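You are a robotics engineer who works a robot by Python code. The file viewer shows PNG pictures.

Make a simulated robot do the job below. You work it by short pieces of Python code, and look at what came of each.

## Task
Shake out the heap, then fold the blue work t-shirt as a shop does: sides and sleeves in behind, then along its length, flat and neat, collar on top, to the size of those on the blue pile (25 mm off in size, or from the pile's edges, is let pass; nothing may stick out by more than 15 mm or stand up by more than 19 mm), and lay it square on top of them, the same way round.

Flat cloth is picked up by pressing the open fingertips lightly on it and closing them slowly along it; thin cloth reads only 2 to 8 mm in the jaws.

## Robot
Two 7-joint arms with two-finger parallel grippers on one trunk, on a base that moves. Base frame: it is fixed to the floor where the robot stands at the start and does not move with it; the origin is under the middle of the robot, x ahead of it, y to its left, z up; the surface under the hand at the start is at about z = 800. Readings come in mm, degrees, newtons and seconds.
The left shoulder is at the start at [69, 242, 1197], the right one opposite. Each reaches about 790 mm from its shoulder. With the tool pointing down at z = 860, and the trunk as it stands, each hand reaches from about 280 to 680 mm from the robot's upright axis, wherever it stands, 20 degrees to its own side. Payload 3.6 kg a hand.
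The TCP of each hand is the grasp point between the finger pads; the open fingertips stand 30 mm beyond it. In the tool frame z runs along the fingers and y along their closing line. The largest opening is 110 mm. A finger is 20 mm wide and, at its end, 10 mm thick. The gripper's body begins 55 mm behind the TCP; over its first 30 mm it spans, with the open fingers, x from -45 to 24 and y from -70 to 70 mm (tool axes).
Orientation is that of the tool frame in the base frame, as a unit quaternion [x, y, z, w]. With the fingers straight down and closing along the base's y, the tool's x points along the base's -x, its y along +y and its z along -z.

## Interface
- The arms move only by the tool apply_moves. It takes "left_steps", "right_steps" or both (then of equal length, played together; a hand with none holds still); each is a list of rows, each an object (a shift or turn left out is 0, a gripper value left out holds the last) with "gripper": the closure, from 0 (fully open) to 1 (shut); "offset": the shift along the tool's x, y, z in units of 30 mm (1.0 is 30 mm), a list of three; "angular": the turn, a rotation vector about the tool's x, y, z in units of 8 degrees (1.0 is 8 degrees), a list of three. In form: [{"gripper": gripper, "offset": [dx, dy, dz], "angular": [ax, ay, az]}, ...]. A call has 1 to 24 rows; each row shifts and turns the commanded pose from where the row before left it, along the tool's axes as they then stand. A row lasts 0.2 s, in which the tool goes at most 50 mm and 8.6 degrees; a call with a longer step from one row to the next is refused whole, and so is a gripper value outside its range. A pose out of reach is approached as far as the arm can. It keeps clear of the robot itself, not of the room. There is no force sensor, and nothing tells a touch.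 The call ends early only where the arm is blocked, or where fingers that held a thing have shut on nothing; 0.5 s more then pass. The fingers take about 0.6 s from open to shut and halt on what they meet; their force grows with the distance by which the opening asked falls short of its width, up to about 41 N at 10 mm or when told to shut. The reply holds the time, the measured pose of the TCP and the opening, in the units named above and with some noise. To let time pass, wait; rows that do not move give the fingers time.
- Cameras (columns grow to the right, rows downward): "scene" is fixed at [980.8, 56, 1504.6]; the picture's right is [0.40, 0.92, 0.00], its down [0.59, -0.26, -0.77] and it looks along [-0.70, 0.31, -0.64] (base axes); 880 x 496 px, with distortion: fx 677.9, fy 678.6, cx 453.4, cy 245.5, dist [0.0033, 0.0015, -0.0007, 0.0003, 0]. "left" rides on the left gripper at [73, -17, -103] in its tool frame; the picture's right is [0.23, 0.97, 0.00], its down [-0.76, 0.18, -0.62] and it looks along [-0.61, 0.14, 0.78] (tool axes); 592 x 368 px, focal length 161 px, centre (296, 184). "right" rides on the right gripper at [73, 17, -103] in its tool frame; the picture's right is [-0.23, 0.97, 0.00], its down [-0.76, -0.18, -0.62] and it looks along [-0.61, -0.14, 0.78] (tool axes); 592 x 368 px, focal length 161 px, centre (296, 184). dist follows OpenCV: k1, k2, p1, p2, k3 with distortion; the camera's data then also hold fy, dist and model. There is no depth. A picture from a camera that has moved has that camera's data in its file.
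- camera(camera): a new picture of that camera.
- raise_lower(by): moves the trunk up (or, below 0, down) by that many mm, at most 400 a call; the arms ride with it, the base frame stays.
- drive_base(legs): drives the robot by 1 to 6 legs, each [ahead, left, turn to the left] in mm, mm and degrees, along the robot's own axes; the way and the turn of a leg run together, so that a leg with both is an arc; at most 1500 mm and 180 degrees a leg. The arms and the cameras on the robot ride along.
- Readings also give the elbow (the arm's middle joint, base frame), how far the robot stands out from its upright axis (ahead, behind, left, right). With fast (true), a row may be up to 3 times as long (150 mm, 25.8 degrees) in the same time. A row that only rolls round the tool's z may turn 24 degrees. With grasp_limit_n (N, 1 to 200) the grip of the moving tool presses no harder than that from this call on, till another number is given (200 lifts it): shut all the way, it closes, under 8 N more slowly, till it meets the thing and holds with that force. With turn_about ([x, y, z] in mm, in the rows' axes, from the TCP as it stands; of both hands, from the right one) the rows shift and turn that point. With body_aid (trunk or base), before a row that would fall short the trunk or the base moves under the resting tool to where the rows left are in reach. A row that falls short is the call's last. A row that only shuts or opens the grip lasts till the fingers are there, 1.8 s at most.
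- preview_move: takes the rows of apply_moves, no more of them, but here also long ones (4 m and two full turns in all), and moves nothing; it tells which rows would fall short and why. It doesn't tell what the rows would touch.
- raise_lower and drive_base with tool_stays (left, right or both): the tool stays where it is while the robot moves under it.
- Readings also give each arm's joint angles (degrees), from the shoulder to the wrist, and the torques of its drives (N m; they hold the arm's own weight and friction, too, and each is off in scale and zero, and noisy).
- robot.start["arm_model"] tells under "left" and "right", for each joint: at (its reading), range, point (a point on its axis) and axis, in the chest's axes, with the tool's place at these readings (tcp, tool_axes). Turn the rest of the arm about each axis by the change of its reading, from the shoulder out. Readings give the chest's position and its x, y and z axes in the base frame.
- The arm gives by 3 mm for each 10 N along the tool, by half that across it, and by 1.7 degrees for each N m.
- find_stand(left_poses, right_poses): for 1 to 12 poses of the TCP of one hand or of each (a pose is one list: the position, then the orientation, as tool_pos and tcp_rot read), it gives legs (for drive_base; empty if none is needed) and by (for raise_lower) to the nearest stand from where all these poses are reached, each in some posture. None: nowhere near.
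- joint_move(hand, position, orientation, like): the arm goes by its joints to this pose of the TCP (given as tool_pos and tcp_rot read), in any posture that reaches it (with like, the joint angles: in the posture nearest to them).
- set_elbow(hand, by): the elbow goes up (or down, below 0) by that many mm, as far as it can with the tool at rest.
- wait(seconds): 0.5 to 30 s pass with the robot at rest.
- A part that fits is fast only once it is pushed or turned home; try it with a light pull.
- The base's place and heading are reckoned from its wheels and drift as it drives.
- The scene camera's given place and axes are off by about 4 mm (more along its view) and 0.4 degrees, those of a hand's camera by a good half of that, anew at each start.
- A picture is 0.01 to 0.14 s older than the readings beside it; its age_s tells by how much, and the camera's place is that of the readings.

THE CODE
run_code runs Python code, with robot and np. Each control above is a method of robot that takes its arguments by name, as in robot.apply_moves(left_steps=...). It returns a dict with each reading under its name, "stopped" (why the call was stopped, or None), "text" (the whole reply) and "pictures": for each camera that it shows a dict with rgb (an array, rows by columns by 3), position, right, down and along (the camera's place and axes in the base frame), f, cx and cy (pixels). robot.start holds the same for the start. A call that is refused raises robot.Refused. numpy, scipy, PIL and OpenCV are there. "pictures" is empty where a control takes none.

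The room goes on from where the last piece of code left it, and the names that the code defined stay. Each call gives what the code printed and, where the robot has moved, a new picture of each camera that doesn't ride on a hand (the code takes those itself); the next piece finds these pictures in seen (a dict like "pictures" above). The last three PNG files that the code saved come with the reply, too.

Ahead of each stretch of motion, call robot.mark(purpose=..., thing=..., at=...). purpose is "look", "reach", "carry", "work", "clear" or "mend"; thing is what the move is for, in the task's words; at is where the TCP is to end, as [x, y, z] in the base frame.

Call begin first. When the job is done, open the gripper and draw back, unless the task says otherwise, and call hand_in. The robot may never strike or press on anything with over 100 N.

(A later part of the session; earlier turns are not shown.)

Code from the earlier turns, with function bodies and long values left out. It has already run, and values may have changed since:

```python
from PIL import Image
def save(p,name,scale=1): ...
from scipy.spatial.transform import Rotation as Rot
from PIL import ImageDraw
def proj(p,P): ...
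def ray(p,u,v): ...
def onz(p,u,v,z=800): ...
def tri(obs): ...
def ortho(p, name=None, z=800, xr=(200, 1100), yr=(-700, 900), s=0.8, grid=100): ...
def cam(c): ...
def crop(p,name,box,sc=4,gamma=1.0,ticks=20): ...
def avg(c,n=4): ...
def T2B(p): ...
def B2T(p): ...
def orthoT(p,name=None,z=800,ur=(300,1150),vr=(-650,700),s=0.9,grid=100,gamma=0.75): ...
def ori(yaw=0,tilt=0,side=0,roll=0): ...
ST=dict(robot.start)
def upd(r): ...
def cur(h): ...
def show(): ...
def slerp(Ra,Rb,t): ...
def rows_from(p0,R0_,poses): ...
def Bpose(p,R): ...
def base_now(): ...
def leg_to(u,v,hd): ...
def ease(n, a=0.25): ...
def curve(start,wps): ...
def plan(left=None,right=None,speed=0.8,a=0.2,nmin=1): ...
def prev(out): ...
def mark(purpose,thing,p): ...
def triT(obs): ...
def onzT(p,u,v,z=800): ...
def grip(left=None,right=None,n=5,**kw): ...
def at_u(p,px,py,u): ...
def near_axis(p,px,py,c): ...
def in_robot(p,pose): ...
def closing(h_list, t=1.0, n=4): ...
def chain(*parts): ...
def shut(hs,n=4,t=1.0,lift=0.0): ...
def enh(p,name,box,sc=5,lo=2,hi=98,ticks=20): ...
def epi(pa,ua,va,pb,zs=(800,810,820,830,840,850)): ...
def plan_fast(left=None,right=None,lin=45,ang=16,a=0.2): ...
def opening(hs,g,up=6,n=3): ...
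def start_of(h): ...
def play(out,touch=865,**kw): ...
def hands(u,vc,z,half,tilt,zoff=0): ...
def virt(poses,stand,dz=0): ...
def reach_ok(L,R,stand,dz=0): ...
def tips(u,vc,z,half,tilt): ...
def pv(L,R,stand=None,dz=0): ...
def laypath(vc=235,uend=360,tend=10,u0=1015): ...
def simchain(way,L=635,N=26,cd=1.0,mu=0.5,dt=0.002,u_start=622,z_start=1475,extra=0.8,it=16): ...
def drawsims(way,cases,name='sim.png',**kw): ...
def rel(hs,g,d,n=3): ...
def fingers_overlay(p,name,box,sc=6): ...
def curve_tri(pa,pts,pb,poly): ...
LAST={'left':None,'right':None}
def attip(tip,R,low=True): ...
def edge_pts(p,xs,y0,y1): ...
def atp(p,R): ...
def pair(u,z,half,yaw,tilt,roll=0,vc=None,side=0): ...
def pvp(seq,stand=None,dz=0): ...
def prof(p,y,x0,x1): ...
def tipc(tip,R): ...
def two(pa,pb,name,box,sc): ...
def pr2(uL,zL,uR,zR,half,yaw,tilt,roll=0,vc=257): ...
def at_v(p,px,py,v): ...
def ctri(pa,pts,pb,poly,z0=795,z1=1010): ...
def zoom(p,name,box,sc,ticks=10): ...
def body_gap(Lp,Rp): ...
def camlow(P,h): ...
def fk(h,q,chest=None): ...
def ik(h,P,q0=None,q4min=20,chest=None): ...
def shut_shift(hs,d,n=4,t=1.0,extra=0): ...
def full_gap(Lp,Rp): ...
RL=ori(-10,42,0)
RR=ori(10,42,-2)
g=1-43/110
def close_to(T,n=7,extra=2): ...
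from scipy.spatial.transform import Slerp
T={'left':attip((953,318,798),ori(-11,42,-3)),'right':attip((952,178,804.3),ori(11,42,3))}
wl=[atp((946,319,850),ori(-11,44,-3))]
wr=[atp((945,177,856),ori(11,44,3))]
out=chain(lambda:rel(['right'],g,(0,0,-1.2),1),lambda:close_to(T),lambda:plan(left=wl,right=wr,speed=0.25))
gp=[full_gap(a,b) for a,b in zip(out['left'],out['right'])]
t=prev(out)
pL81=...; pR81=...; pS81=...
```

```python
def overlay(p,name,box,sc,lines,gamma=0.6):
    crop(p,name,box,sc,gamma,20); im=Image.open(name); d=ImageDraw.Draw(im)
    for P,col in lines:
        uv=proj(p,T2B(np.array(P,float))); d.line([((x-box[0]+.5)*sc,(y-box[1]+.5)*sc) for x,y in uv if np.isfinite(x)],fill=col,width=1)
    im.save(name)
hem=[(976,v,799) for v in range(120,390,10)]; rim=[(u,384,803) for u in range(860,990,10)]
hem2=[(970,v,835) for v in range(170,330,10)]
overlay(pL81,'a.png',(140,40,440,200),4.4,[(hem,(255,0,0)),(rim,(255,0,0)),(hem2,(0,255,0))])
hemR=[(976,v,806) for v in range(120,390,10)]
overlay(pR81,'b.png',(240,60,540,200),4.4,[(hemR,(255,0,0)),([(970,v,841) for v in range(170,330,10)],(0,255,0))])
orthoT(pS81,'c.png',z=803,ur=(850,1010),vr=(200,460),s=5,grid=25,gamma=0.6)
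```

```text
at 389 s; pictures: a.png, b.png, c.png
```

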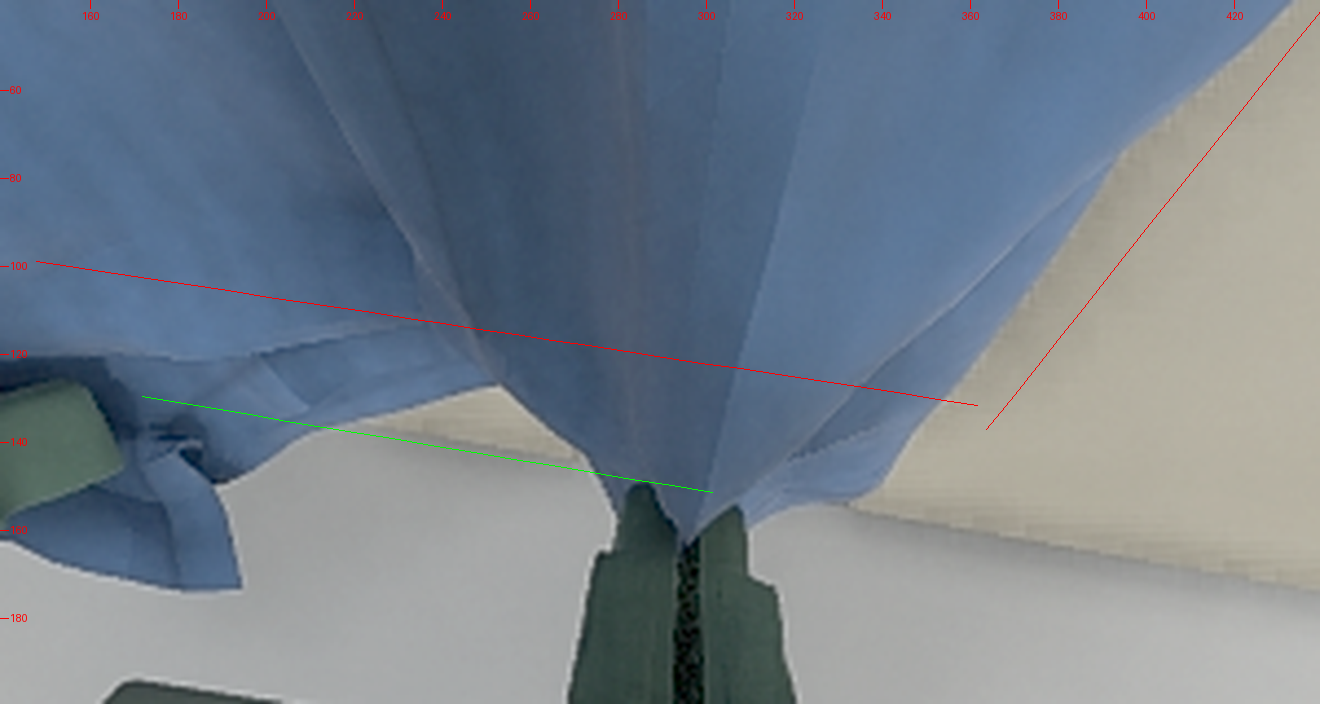

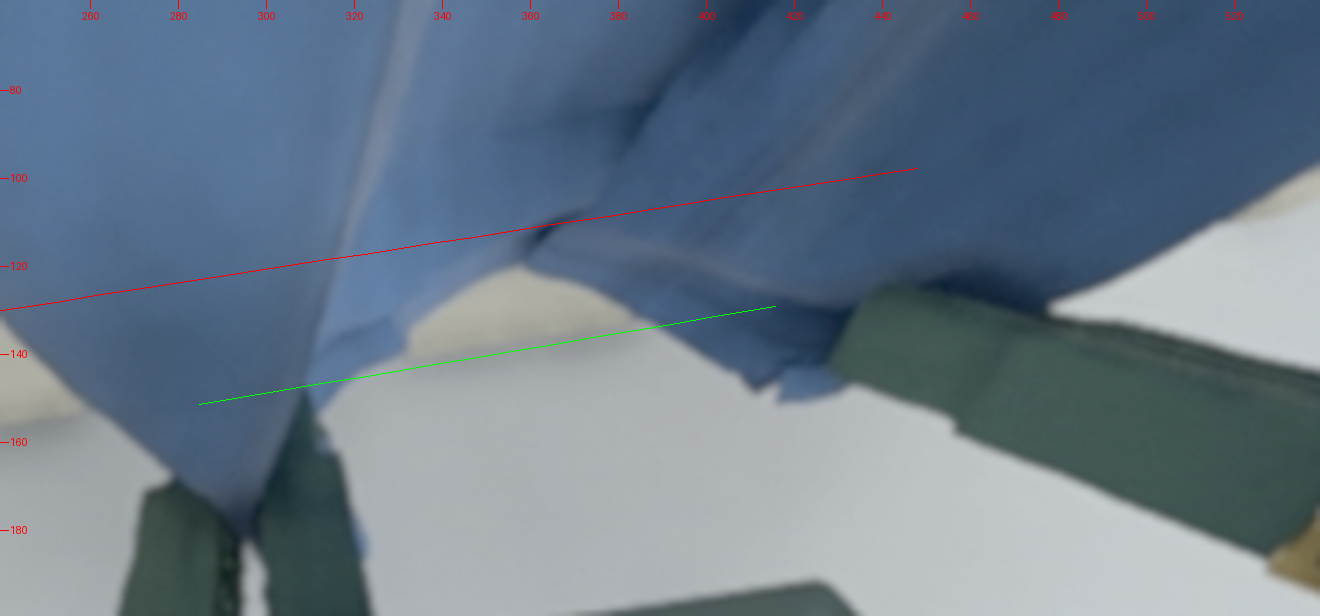

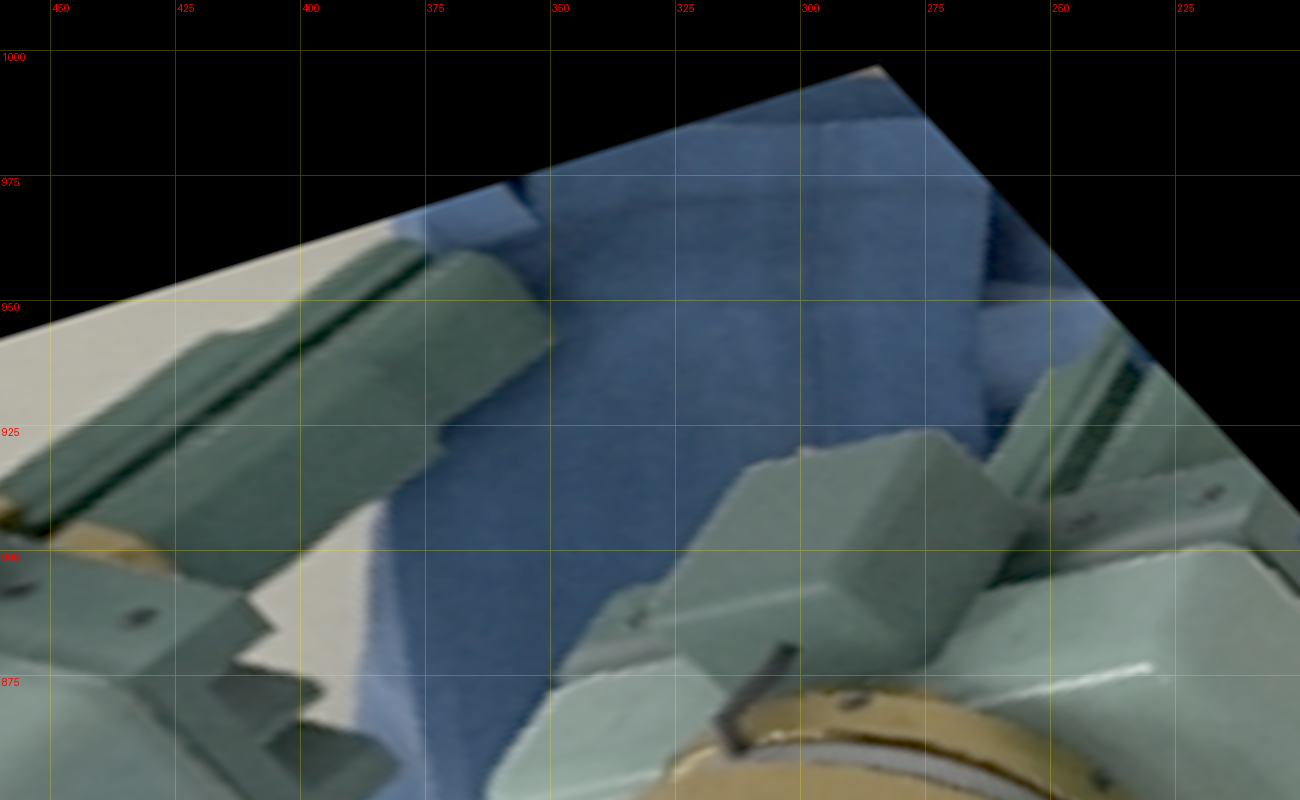

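```python
tq0=np.array(ST['left_joint torques']); print(tq0)
def open_to(T,g1,n=5):
    out={}
    for h,P in T.items():
        p,R,g0=start_of(h); S=Slerp([0,1],Rot.from_matrix([R,P[1]]))
        out[h]=[(p+(P[0]-p)*s,S(s).as_matrix(),g0+(g1-g0)*s) for s in np.linspace(0,1,n+1)[1:]]
    return out
RL=ori(-10,42,-3); g=1-54/110
out=chain(lambda:plan(left=[attip((953,318,815),RL),attip((953,318,800),RL)],right=[atp((947,177,845),ori(11,43,3))],speed=0.3),
          lambda:open_to({'left':attip((956,338,799.5),RL)},g,5),lambda:plan(left=[attip((956,338,797),RL)],speed=0.1,nmin=2))
gp=[full_gap(a,b) for a,b in zip(out['left'],out['right'])]; print(min(gp))
t=prev(out); print(len(out['right']),t)
if 'every row' in t and min(gp)>15:
    mark('mend','hem of the blue work t-shirt',out['left'][-1][0])
    play(out); show(); print(np.array(ST['left_joint torques'])-tq0)
    pL82=avg('left',4); pR82=avg('right',4); pS82=avg('scene',4)
    crop(pL82,'a.png',(100,40,460,220),3.6,0.6,20)
    crop(pR82,'b.png',(240,40,592,220),3.6,0.6,20)
    orthoT(pS82,'c.png',z=803,ur=(850,1010),vr=(200,460),s=5,grid=25,gamma=0.6)
```

```text
[ 1.934e+01 -1.260e+00  5.340e+00  3.440e+00 -2.700e-01  4.000e-01
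  1.000e-02]
25.0
10 every row is in reach
left off by [-0.2 -0.2  2.4]
left [936.4 342.8 828.7] z [ 0.66 -0.17 -0.74] y [ 0.21  0.98 -0.04] gap 53.5 q [ 74.   4. -62.  38.  52. -50.  39.] elb [ 552.  495. 1016.]
right [932.9 172.6 865.4] z [ 0.66  0.19 -0.73] y [-0.23  0.97  0.04] gap 5.2 q [ 76.  10. -64.  50.  56. -57.  45.] elb [ 558.   -8. 1024.]
base [182.2 257.4] 0.4 chest [ 249.  258. 1148.] trunk [-261.0, 502.0] t 391.3 stopped None
[-3.76  0.94 -1.91 -0.49  0.33 -0.48  0.05]
at 391 s; pictures: scene, a.png, b.png, c.png
```

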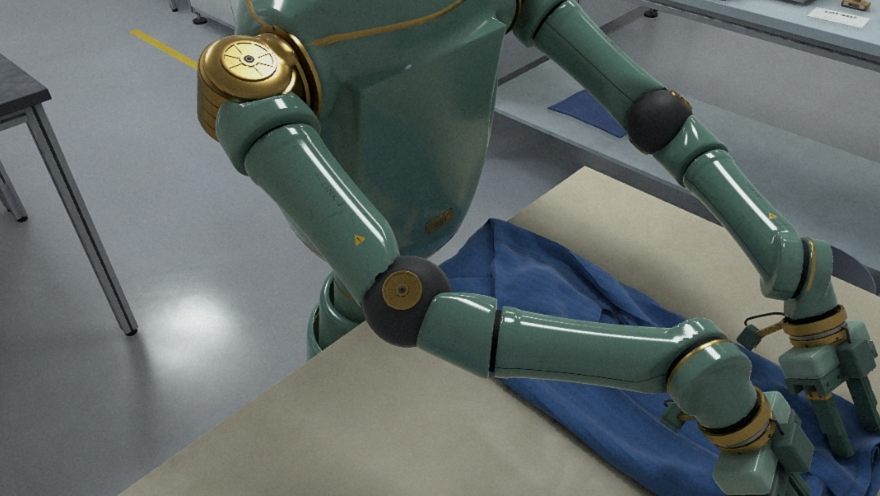

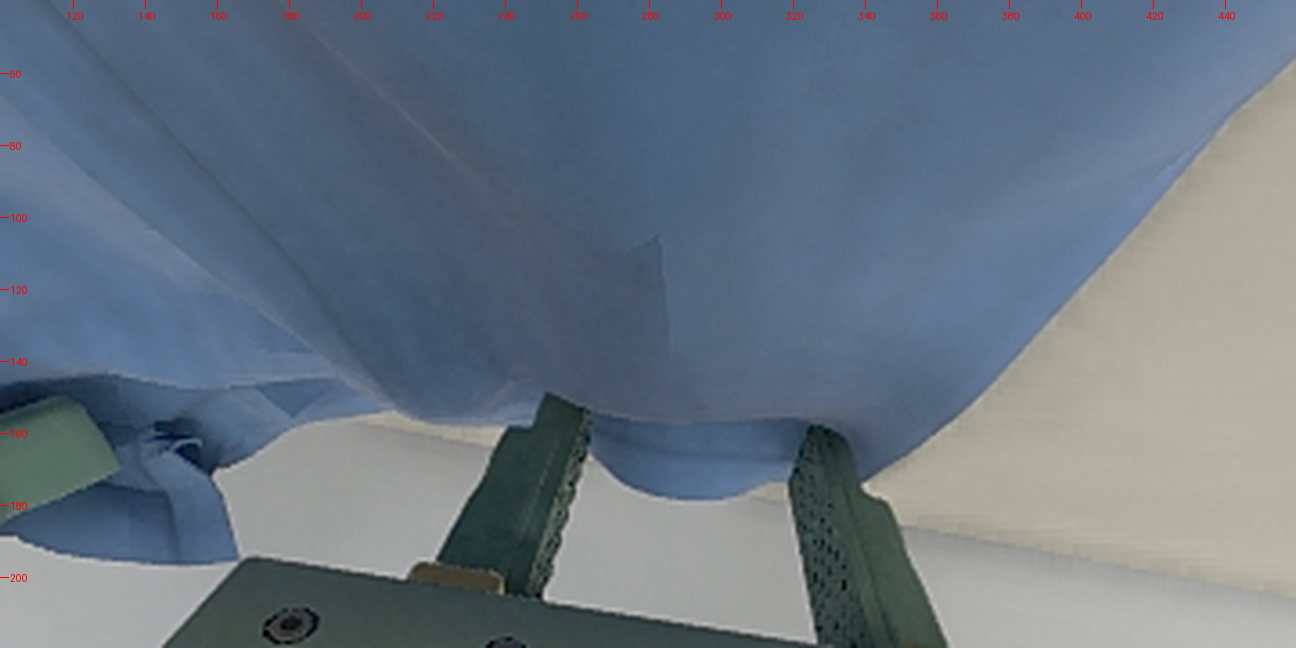

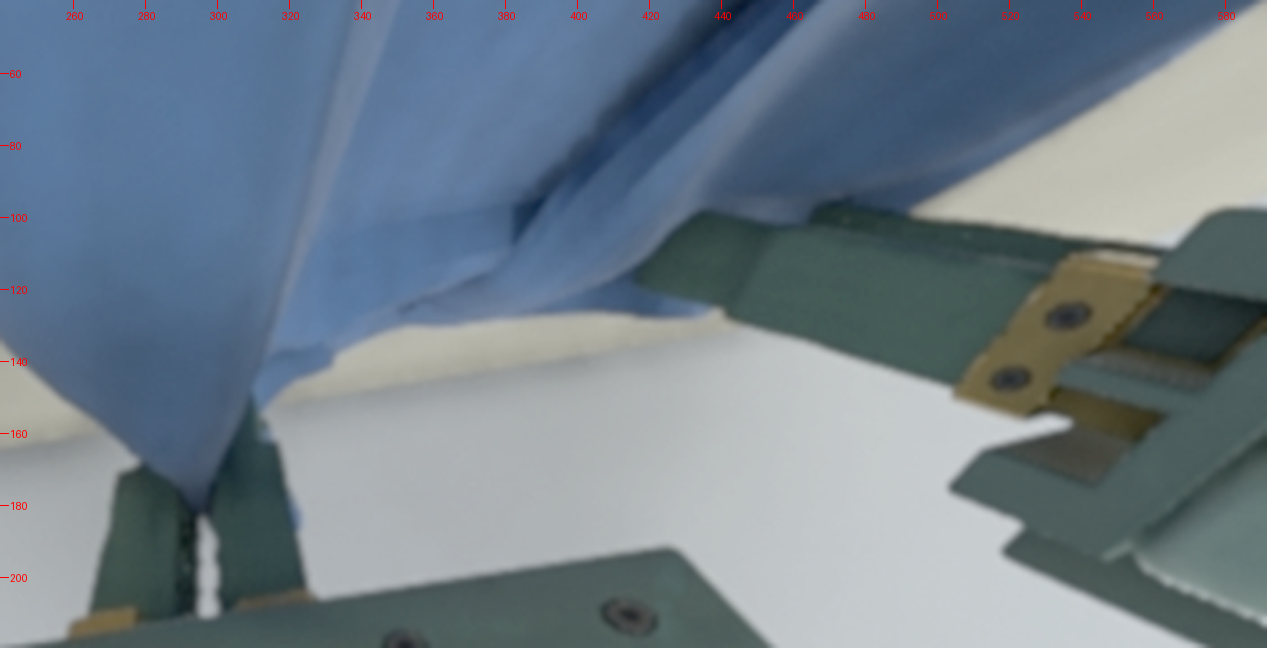

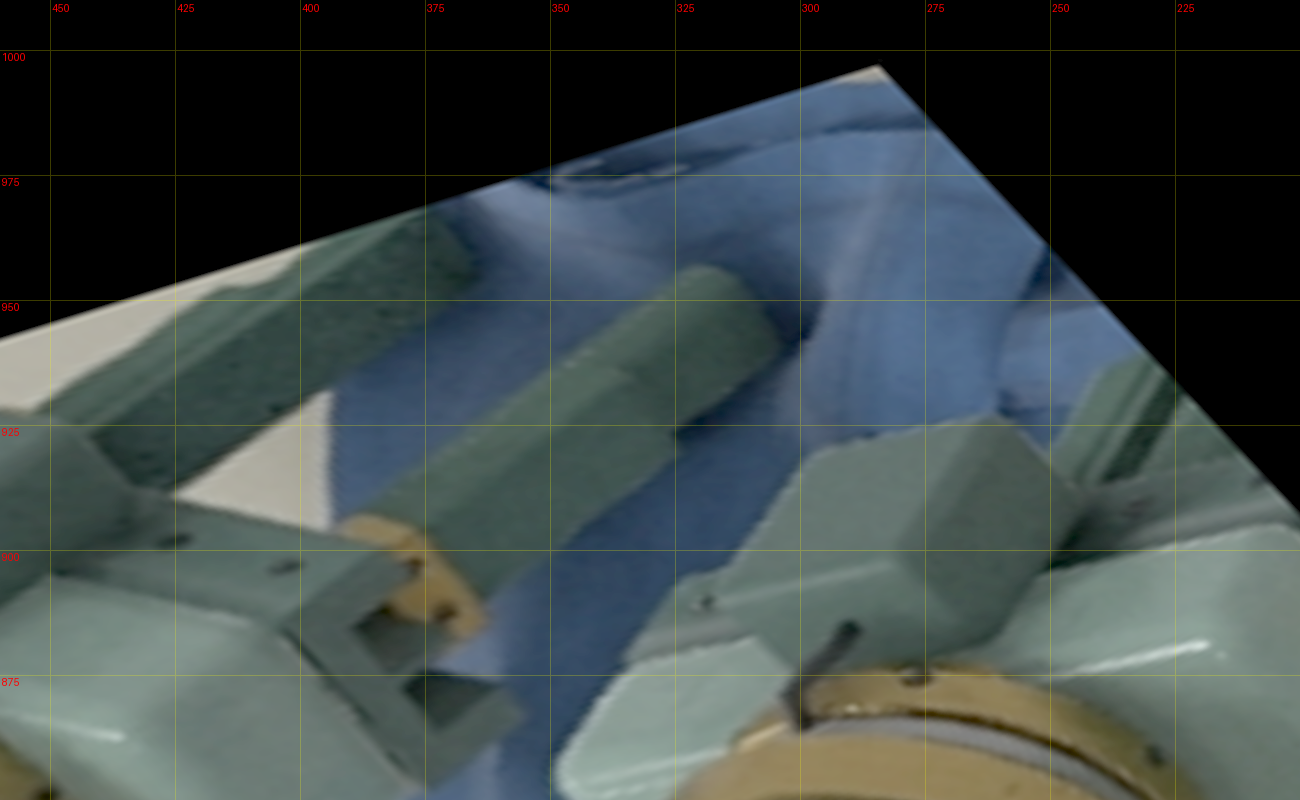

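```python
def hold_move(h,P,n):
    p,R,g0=start_of(h); S=Slerp([0,1],Rot.from_matrix([R,P[1]]))
    return [(p+(P[0]-p)*s,S(s).as_matrix(),g0) for s in np.linspace(0,1,n+1)[1:]]
def both_close():
    o=close_to({'left':attip((954.5,329,794.5),ori(-11,42,-3))},9,2)
    r=hold_move('right',atp((947,189,840),ori(11,43,3)),9); o['right']=r+[r[-1]]*2; return o
wl=[atp((946,327,850),ori(-11,44,-3))]; wr=[atp((945,185,856),ori(11,44,3))]
out=chain(lambda:rel(['left'],g,(0,0,-2.3),1),both_close,lambda:plan(left=wl,right=wr,speed=0.25))
gp=[full_gap(a,b) for a,b in zip(out['left'],out['right'])]; print(min(gp))
t=prev(out); print(len(out['right']),t)
if 'every row' in t and min(gp)>15:
    mark('mend','hem of the blue work t-shirt',wl[-1][0])
    play(out); show()
    pL83=avg('left',4); pR83=avg('right',4); pS83=avg('scene',4)
    overlay(pL83,'a.png',(100,20,460,220),3.6,[(hem,(255,0,0)),(rim,(255,0,0)),(hem2,(0,255,0))])
    overlay(pR83,'b.png',(200,40,560,220),3.6,[(hemR,(255,0,0)),([(970,v,841) for v in range(170,330,10)],(0,255,0))])
    orthoT(pS83,'c.png',z=803,ur=(850,1010),vr=(200,460),s=5,grid=25,gamma=0.6)
```

```text
23.0
16 every row is in reach
left [932.2 330.2 870.9] z [ 0.67 -0.19 -0.72] y [ 0.23  0.97 -0.04] gap 4.2 q [ 75.   6. -60.  49.  52. -58.  44.] elb [ 555.  511. 1020.]
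right [932.  181.2 876.5] z [ 0.67  0.18 -0.72] y [-0.22  0.97  0.04] gap 5.2 q [ 77.  10. -67.  52.  55. -58.  49.] elb [ 560.   -9. 1030.]
base [182.2 257.4] 0.2 chest [ 249.  258. 1148.] trunk [-261.0, 502.0] t 395.1 stopped None
at 395 s; pictures: scene, a.png, b.png, c.png
```

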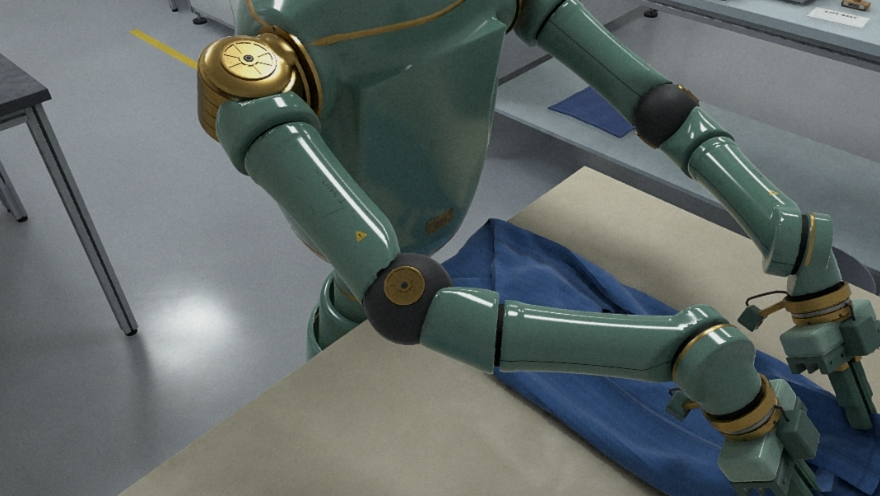

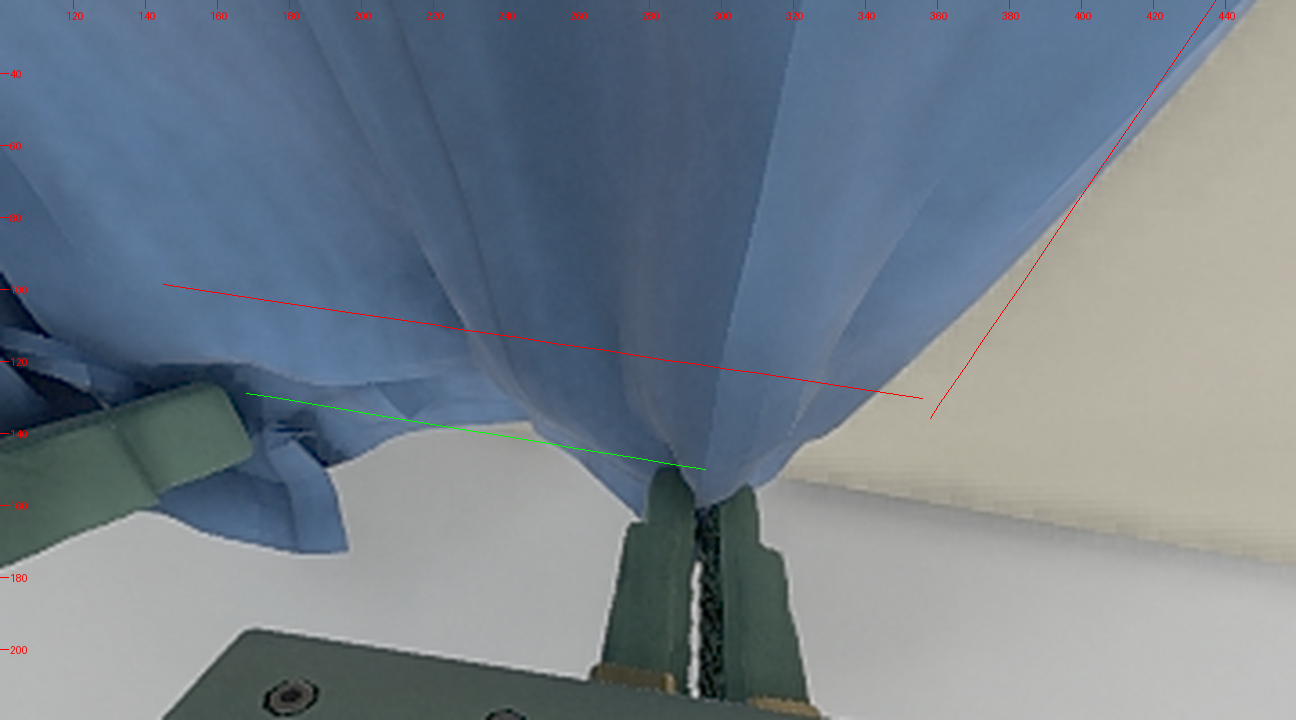

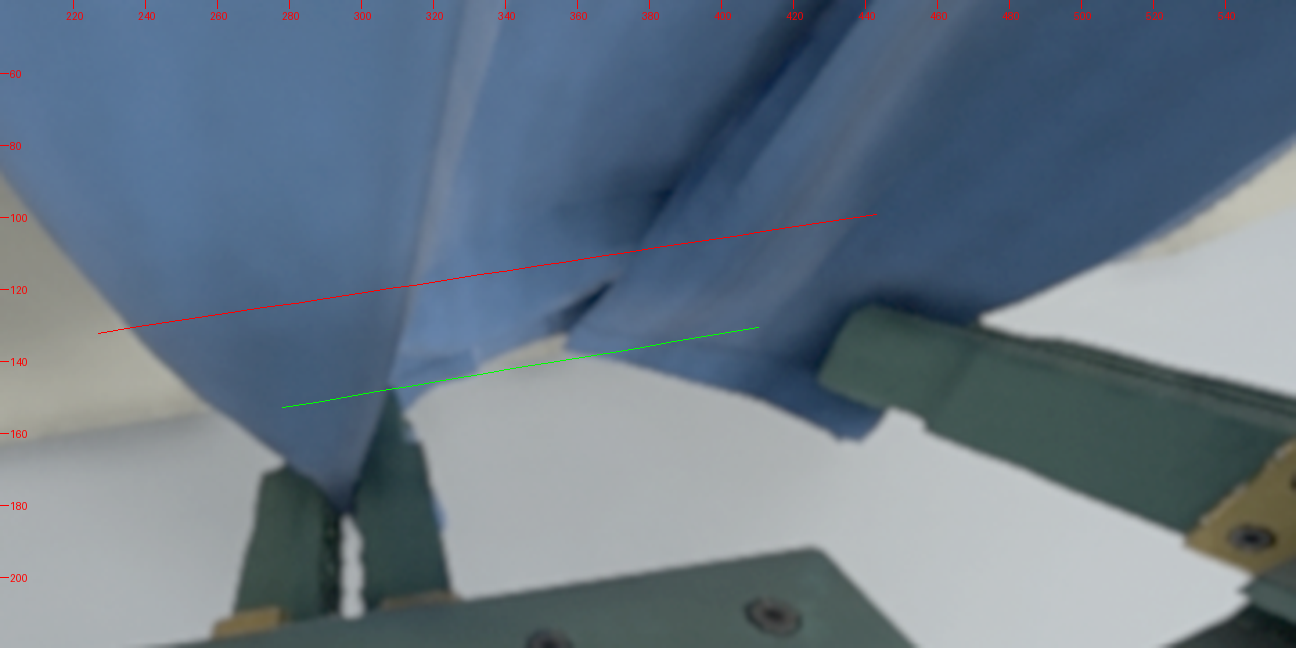

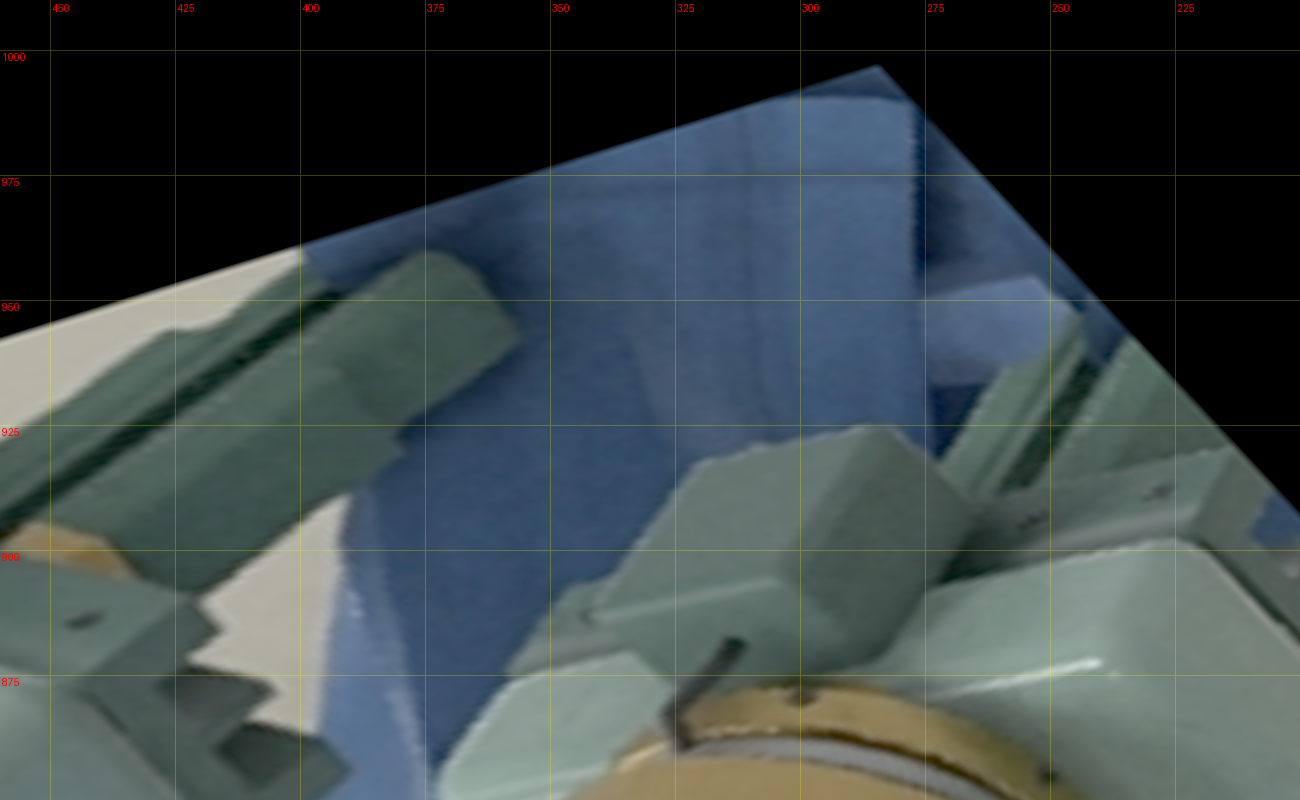

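```python
def H(u,z,tilt,half=72,vc=252,yaw=11,side=3,dz=4):
    return atp((u,vc+half,z),ori(-yaw,tilt,-side)),atp((u,vc-half,z+dz),ori(yaw,tilt,side))
W=[H(900,888,47,vc=255,dz=6),H(830,953,52,vc=253,dz=5),H(760,1019,57,dz=3),H(700,1074,62,dz=2)]
out=plan(left=[w[0] for w in W],right=[w[1] for w in W],speed=0.6)
gp=[full_gap(a,b) for a,b in zip(out['left'],out['right'])]; print(min(gp))
t=prev(out); print(len(out['right']),t)
W2=[H(700,1074,62),H(650,1116,68),H(635,1085,70),H(560,1005,78),H(480,925,90),H(420,870,98),H(389,845,100)]
print(pv([w[0] for w in W2],[w[1] for w in W2],stand=(-112,258,0)))
```

```text
22.0
12 every row is in reach
every row is in reach
at 395 s; pictures: scene
```

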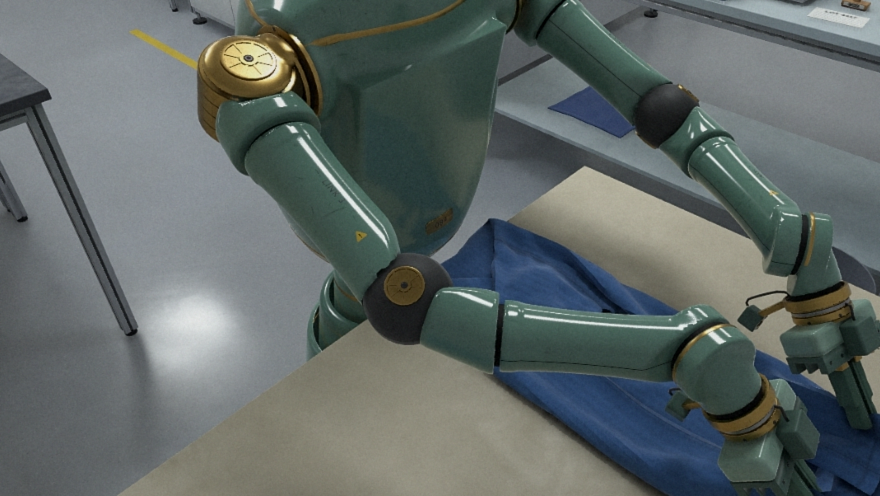

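```python
mark('work','hem of the blue work t-shirt',W[-1][1][0])
r=play(out); show()
if not r['stopped']:
    upd(robot.drive_base(legs=[leg_to(-112,258,0)],tool_stays='both')); LAST['left']=LAST['right']=None; show()
pL84=avg('left',4); pR84=avg('right',4); pS84=avg('scene',4)
crop(pS84,'a.png',(380,40,880,496),2.2,0.7,20)
crop(pL84,'b.png',(60,0,540,220),2.7,0.6,20)
crop(pR84,'c.png',(60,0,540,220),2.7,0.6,20)
```

```text
left off by [-0.8 -1.7 -0.9]
left [ 679.7  327.5 1088.4] z [ 0.86 -0.22 -0.46] y [ 0.23  0.97 -0.02] gap 4.2 q [  72.   25.  -54.  135.   67. -128.  105.] elb [ 531.  609. 1017.]
right [ 679.2  175.3 1090.3] z [ 0.86  0.22 -0.47] y [-0.24  0.97  0.02] gap 5.2 q [  78.   32.  -59.  137.   69. -122.  108.] elb [ 533. -126. 1052.]
base [182.2 257.4] 0.2 chest [ 249.  258. 1148.] trunk [-261.0, 502.0] t 398.3 stopped None
left [ 679.7  330.2 1088.1] z [ 0.86 -0.21 -0.47] y [ 0.22  0.97 -0.02] gap 4.2 q [ 88.   8. -54.  55.  48. -62.  47.] elb [ 282.  519. 1096.]
right [ 680.   178.2 1090.4] z [ 0.86  0.22 -0.46] y [-0.24  0.97  0.02] gap 5.2 q [ 90.  11. -58.  57.  52. -60.  48.] elb [ 283.  -17. 1103.]
base [-112.9  259.2] 0.5 chest [ -45.  258. 1148.] trunk [-261.0, 502.0] t 405.0 stopped None
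at 405 s; pictures: scene, a.png, b.png, c.png
```

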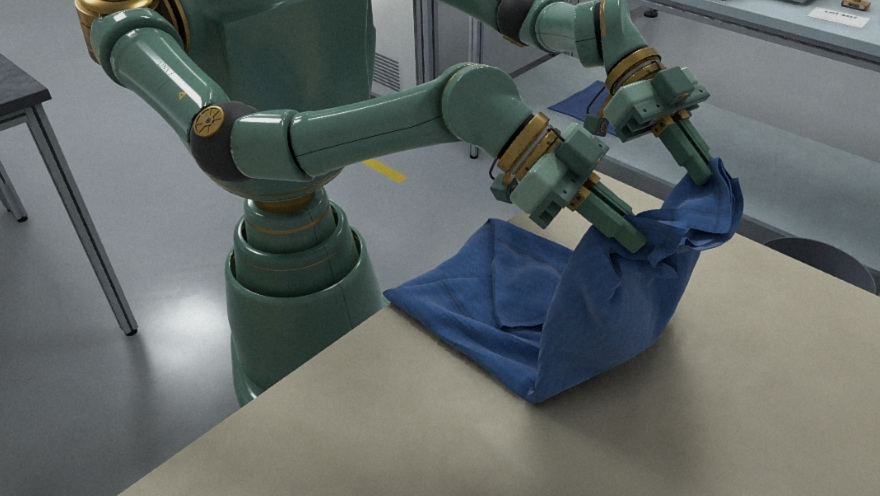

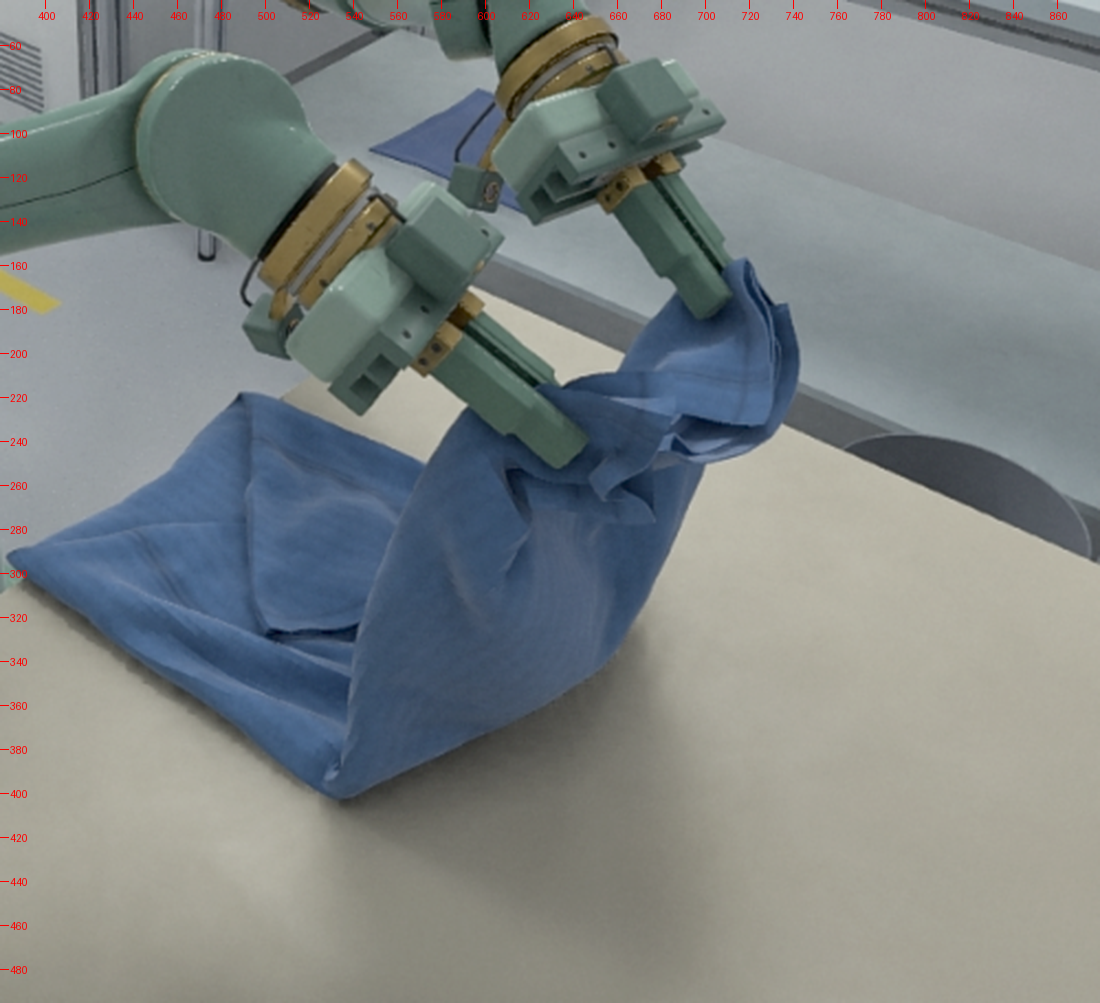

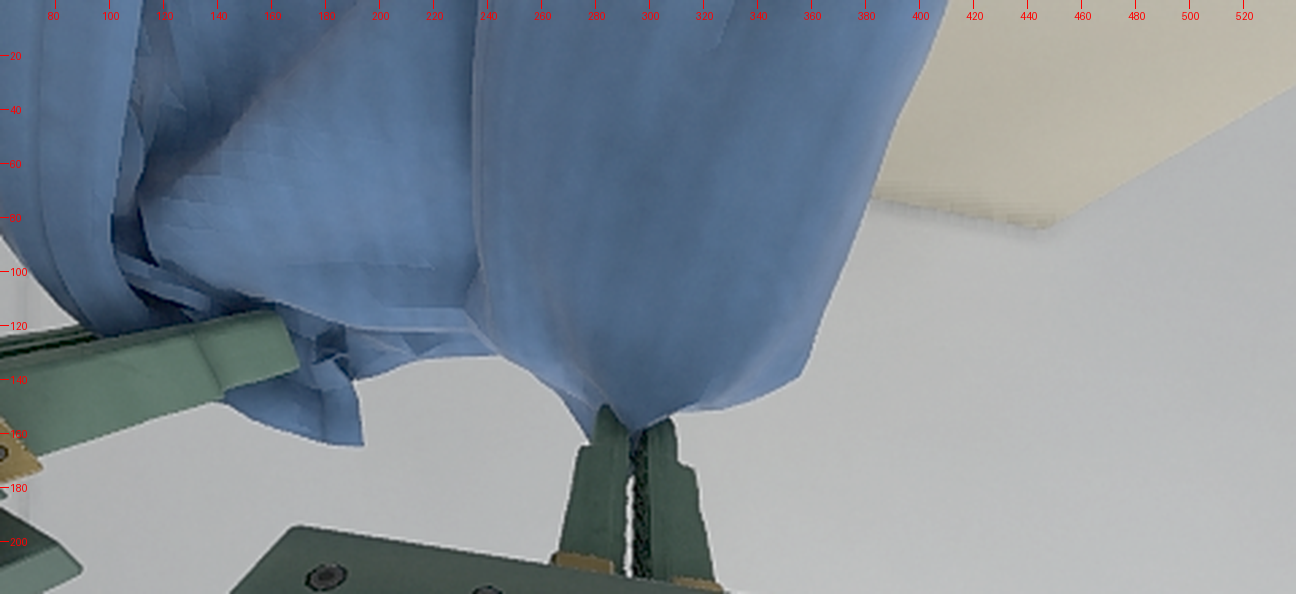

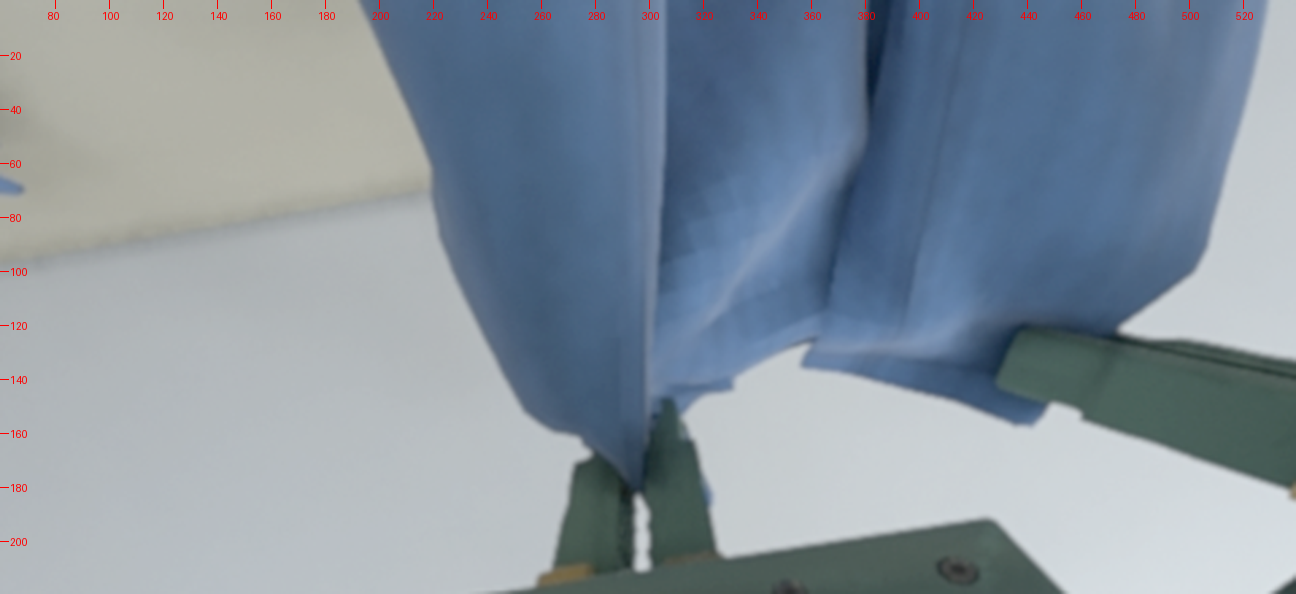

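```python
print([onzT(pS84,x,y,806).round()[:2].tolist() for x,y in[(535,402),(570,386),(610,367),(650,347),(383,292),(490,218)]])
print([onzT(pS84,x,y,820).round()[:2].tolist() for x,y in[(535,402),(570,386),(610,367),(650,347)]])
orthoT(pS84,'a.png',z=808,ur=(300,800),vr=(50,460),s=2.2,grid=50)
```

```text
[[639.0, 121.0], [656.0, 172.0], [677.0, 233.0], [697.0, 300.0], [352.0, 125.0], [351.0, 369.0]]
[[645.0, 112.0], [662.0, 161.0], [682.0, 222.0], [702.0, 287.0]]
at 405 s; pictures: a.png
```

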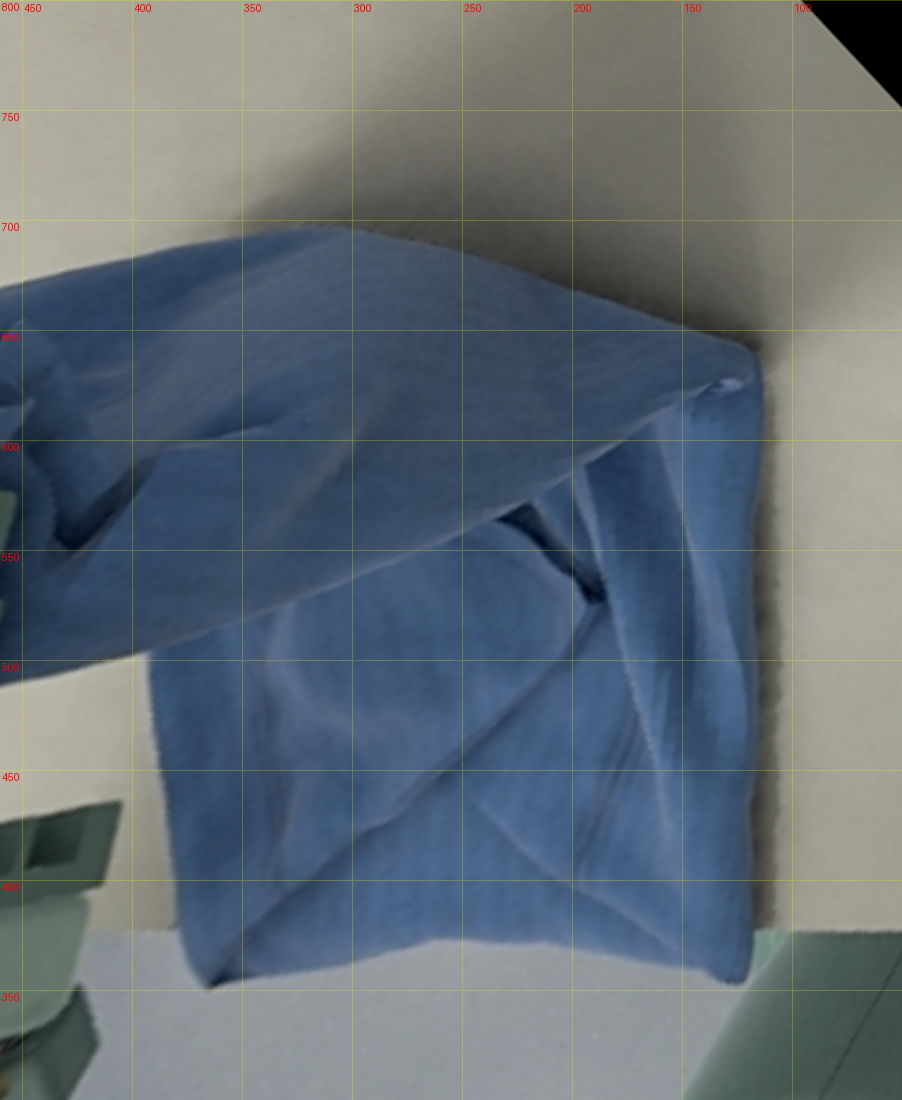

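```python
W=[H(665,1096,66,dz=0),H(632,1074,70,dz=0),H(585,1027,76,dz=1),H(540,982,82,dz=2)]
out=plan(left=[w[0] for w in W],right=[w[1] for w in W],speed=0.4)
gp=[full_gap(a,b) for a,b in zip(out['left'],out['right'])]; print(min(gp))
t=prev(out); print(len(out['right']),t)
if 'every row' in t and min(gp)>15:
    mark('work','hem of the blue work t-shirt',W[-1][1][0])
    play(out); show()
    pL85=avg('left',4); pR85=avg('right',4); pS85=avg('scene',4)
    crop(pS85,'a.png',(340,120,740,440),3.2,0.7,20)
    orthoT(pS85,'b.png',z=808,ur=(300,800),vr=(50,460),s=2.0,grid=50)
    crop(pL85,'c.png',(60,0,540,220),2.7,0.6,20)
```

```text
32.0
11 every row is in reach
left [516.4 329.9 988.8] z [ 0.96 -0.24 -0.14] y [ 0.24  0.97 -0.01] gap 4.2 q [ 54.  25. -56. 108.   3. -63.  78.] elb [183. 612. 941.]
right [516.3 174.6 992.1] z [ 0.96  0.25 -0.14] y [-0.25  0.97  0.01] gap 5.2 q [ 56.  30. -59. 109.   5. -64.  82.] elb [ 189. -115.  957.]
base [-112.8  259.2] 0.5 chest [ -45.  258. 1147.] trunk [-261.0, 502.0] t 407.6 stopped None
at 408 s; pictures: scene, a.png, b.png, c.png
```

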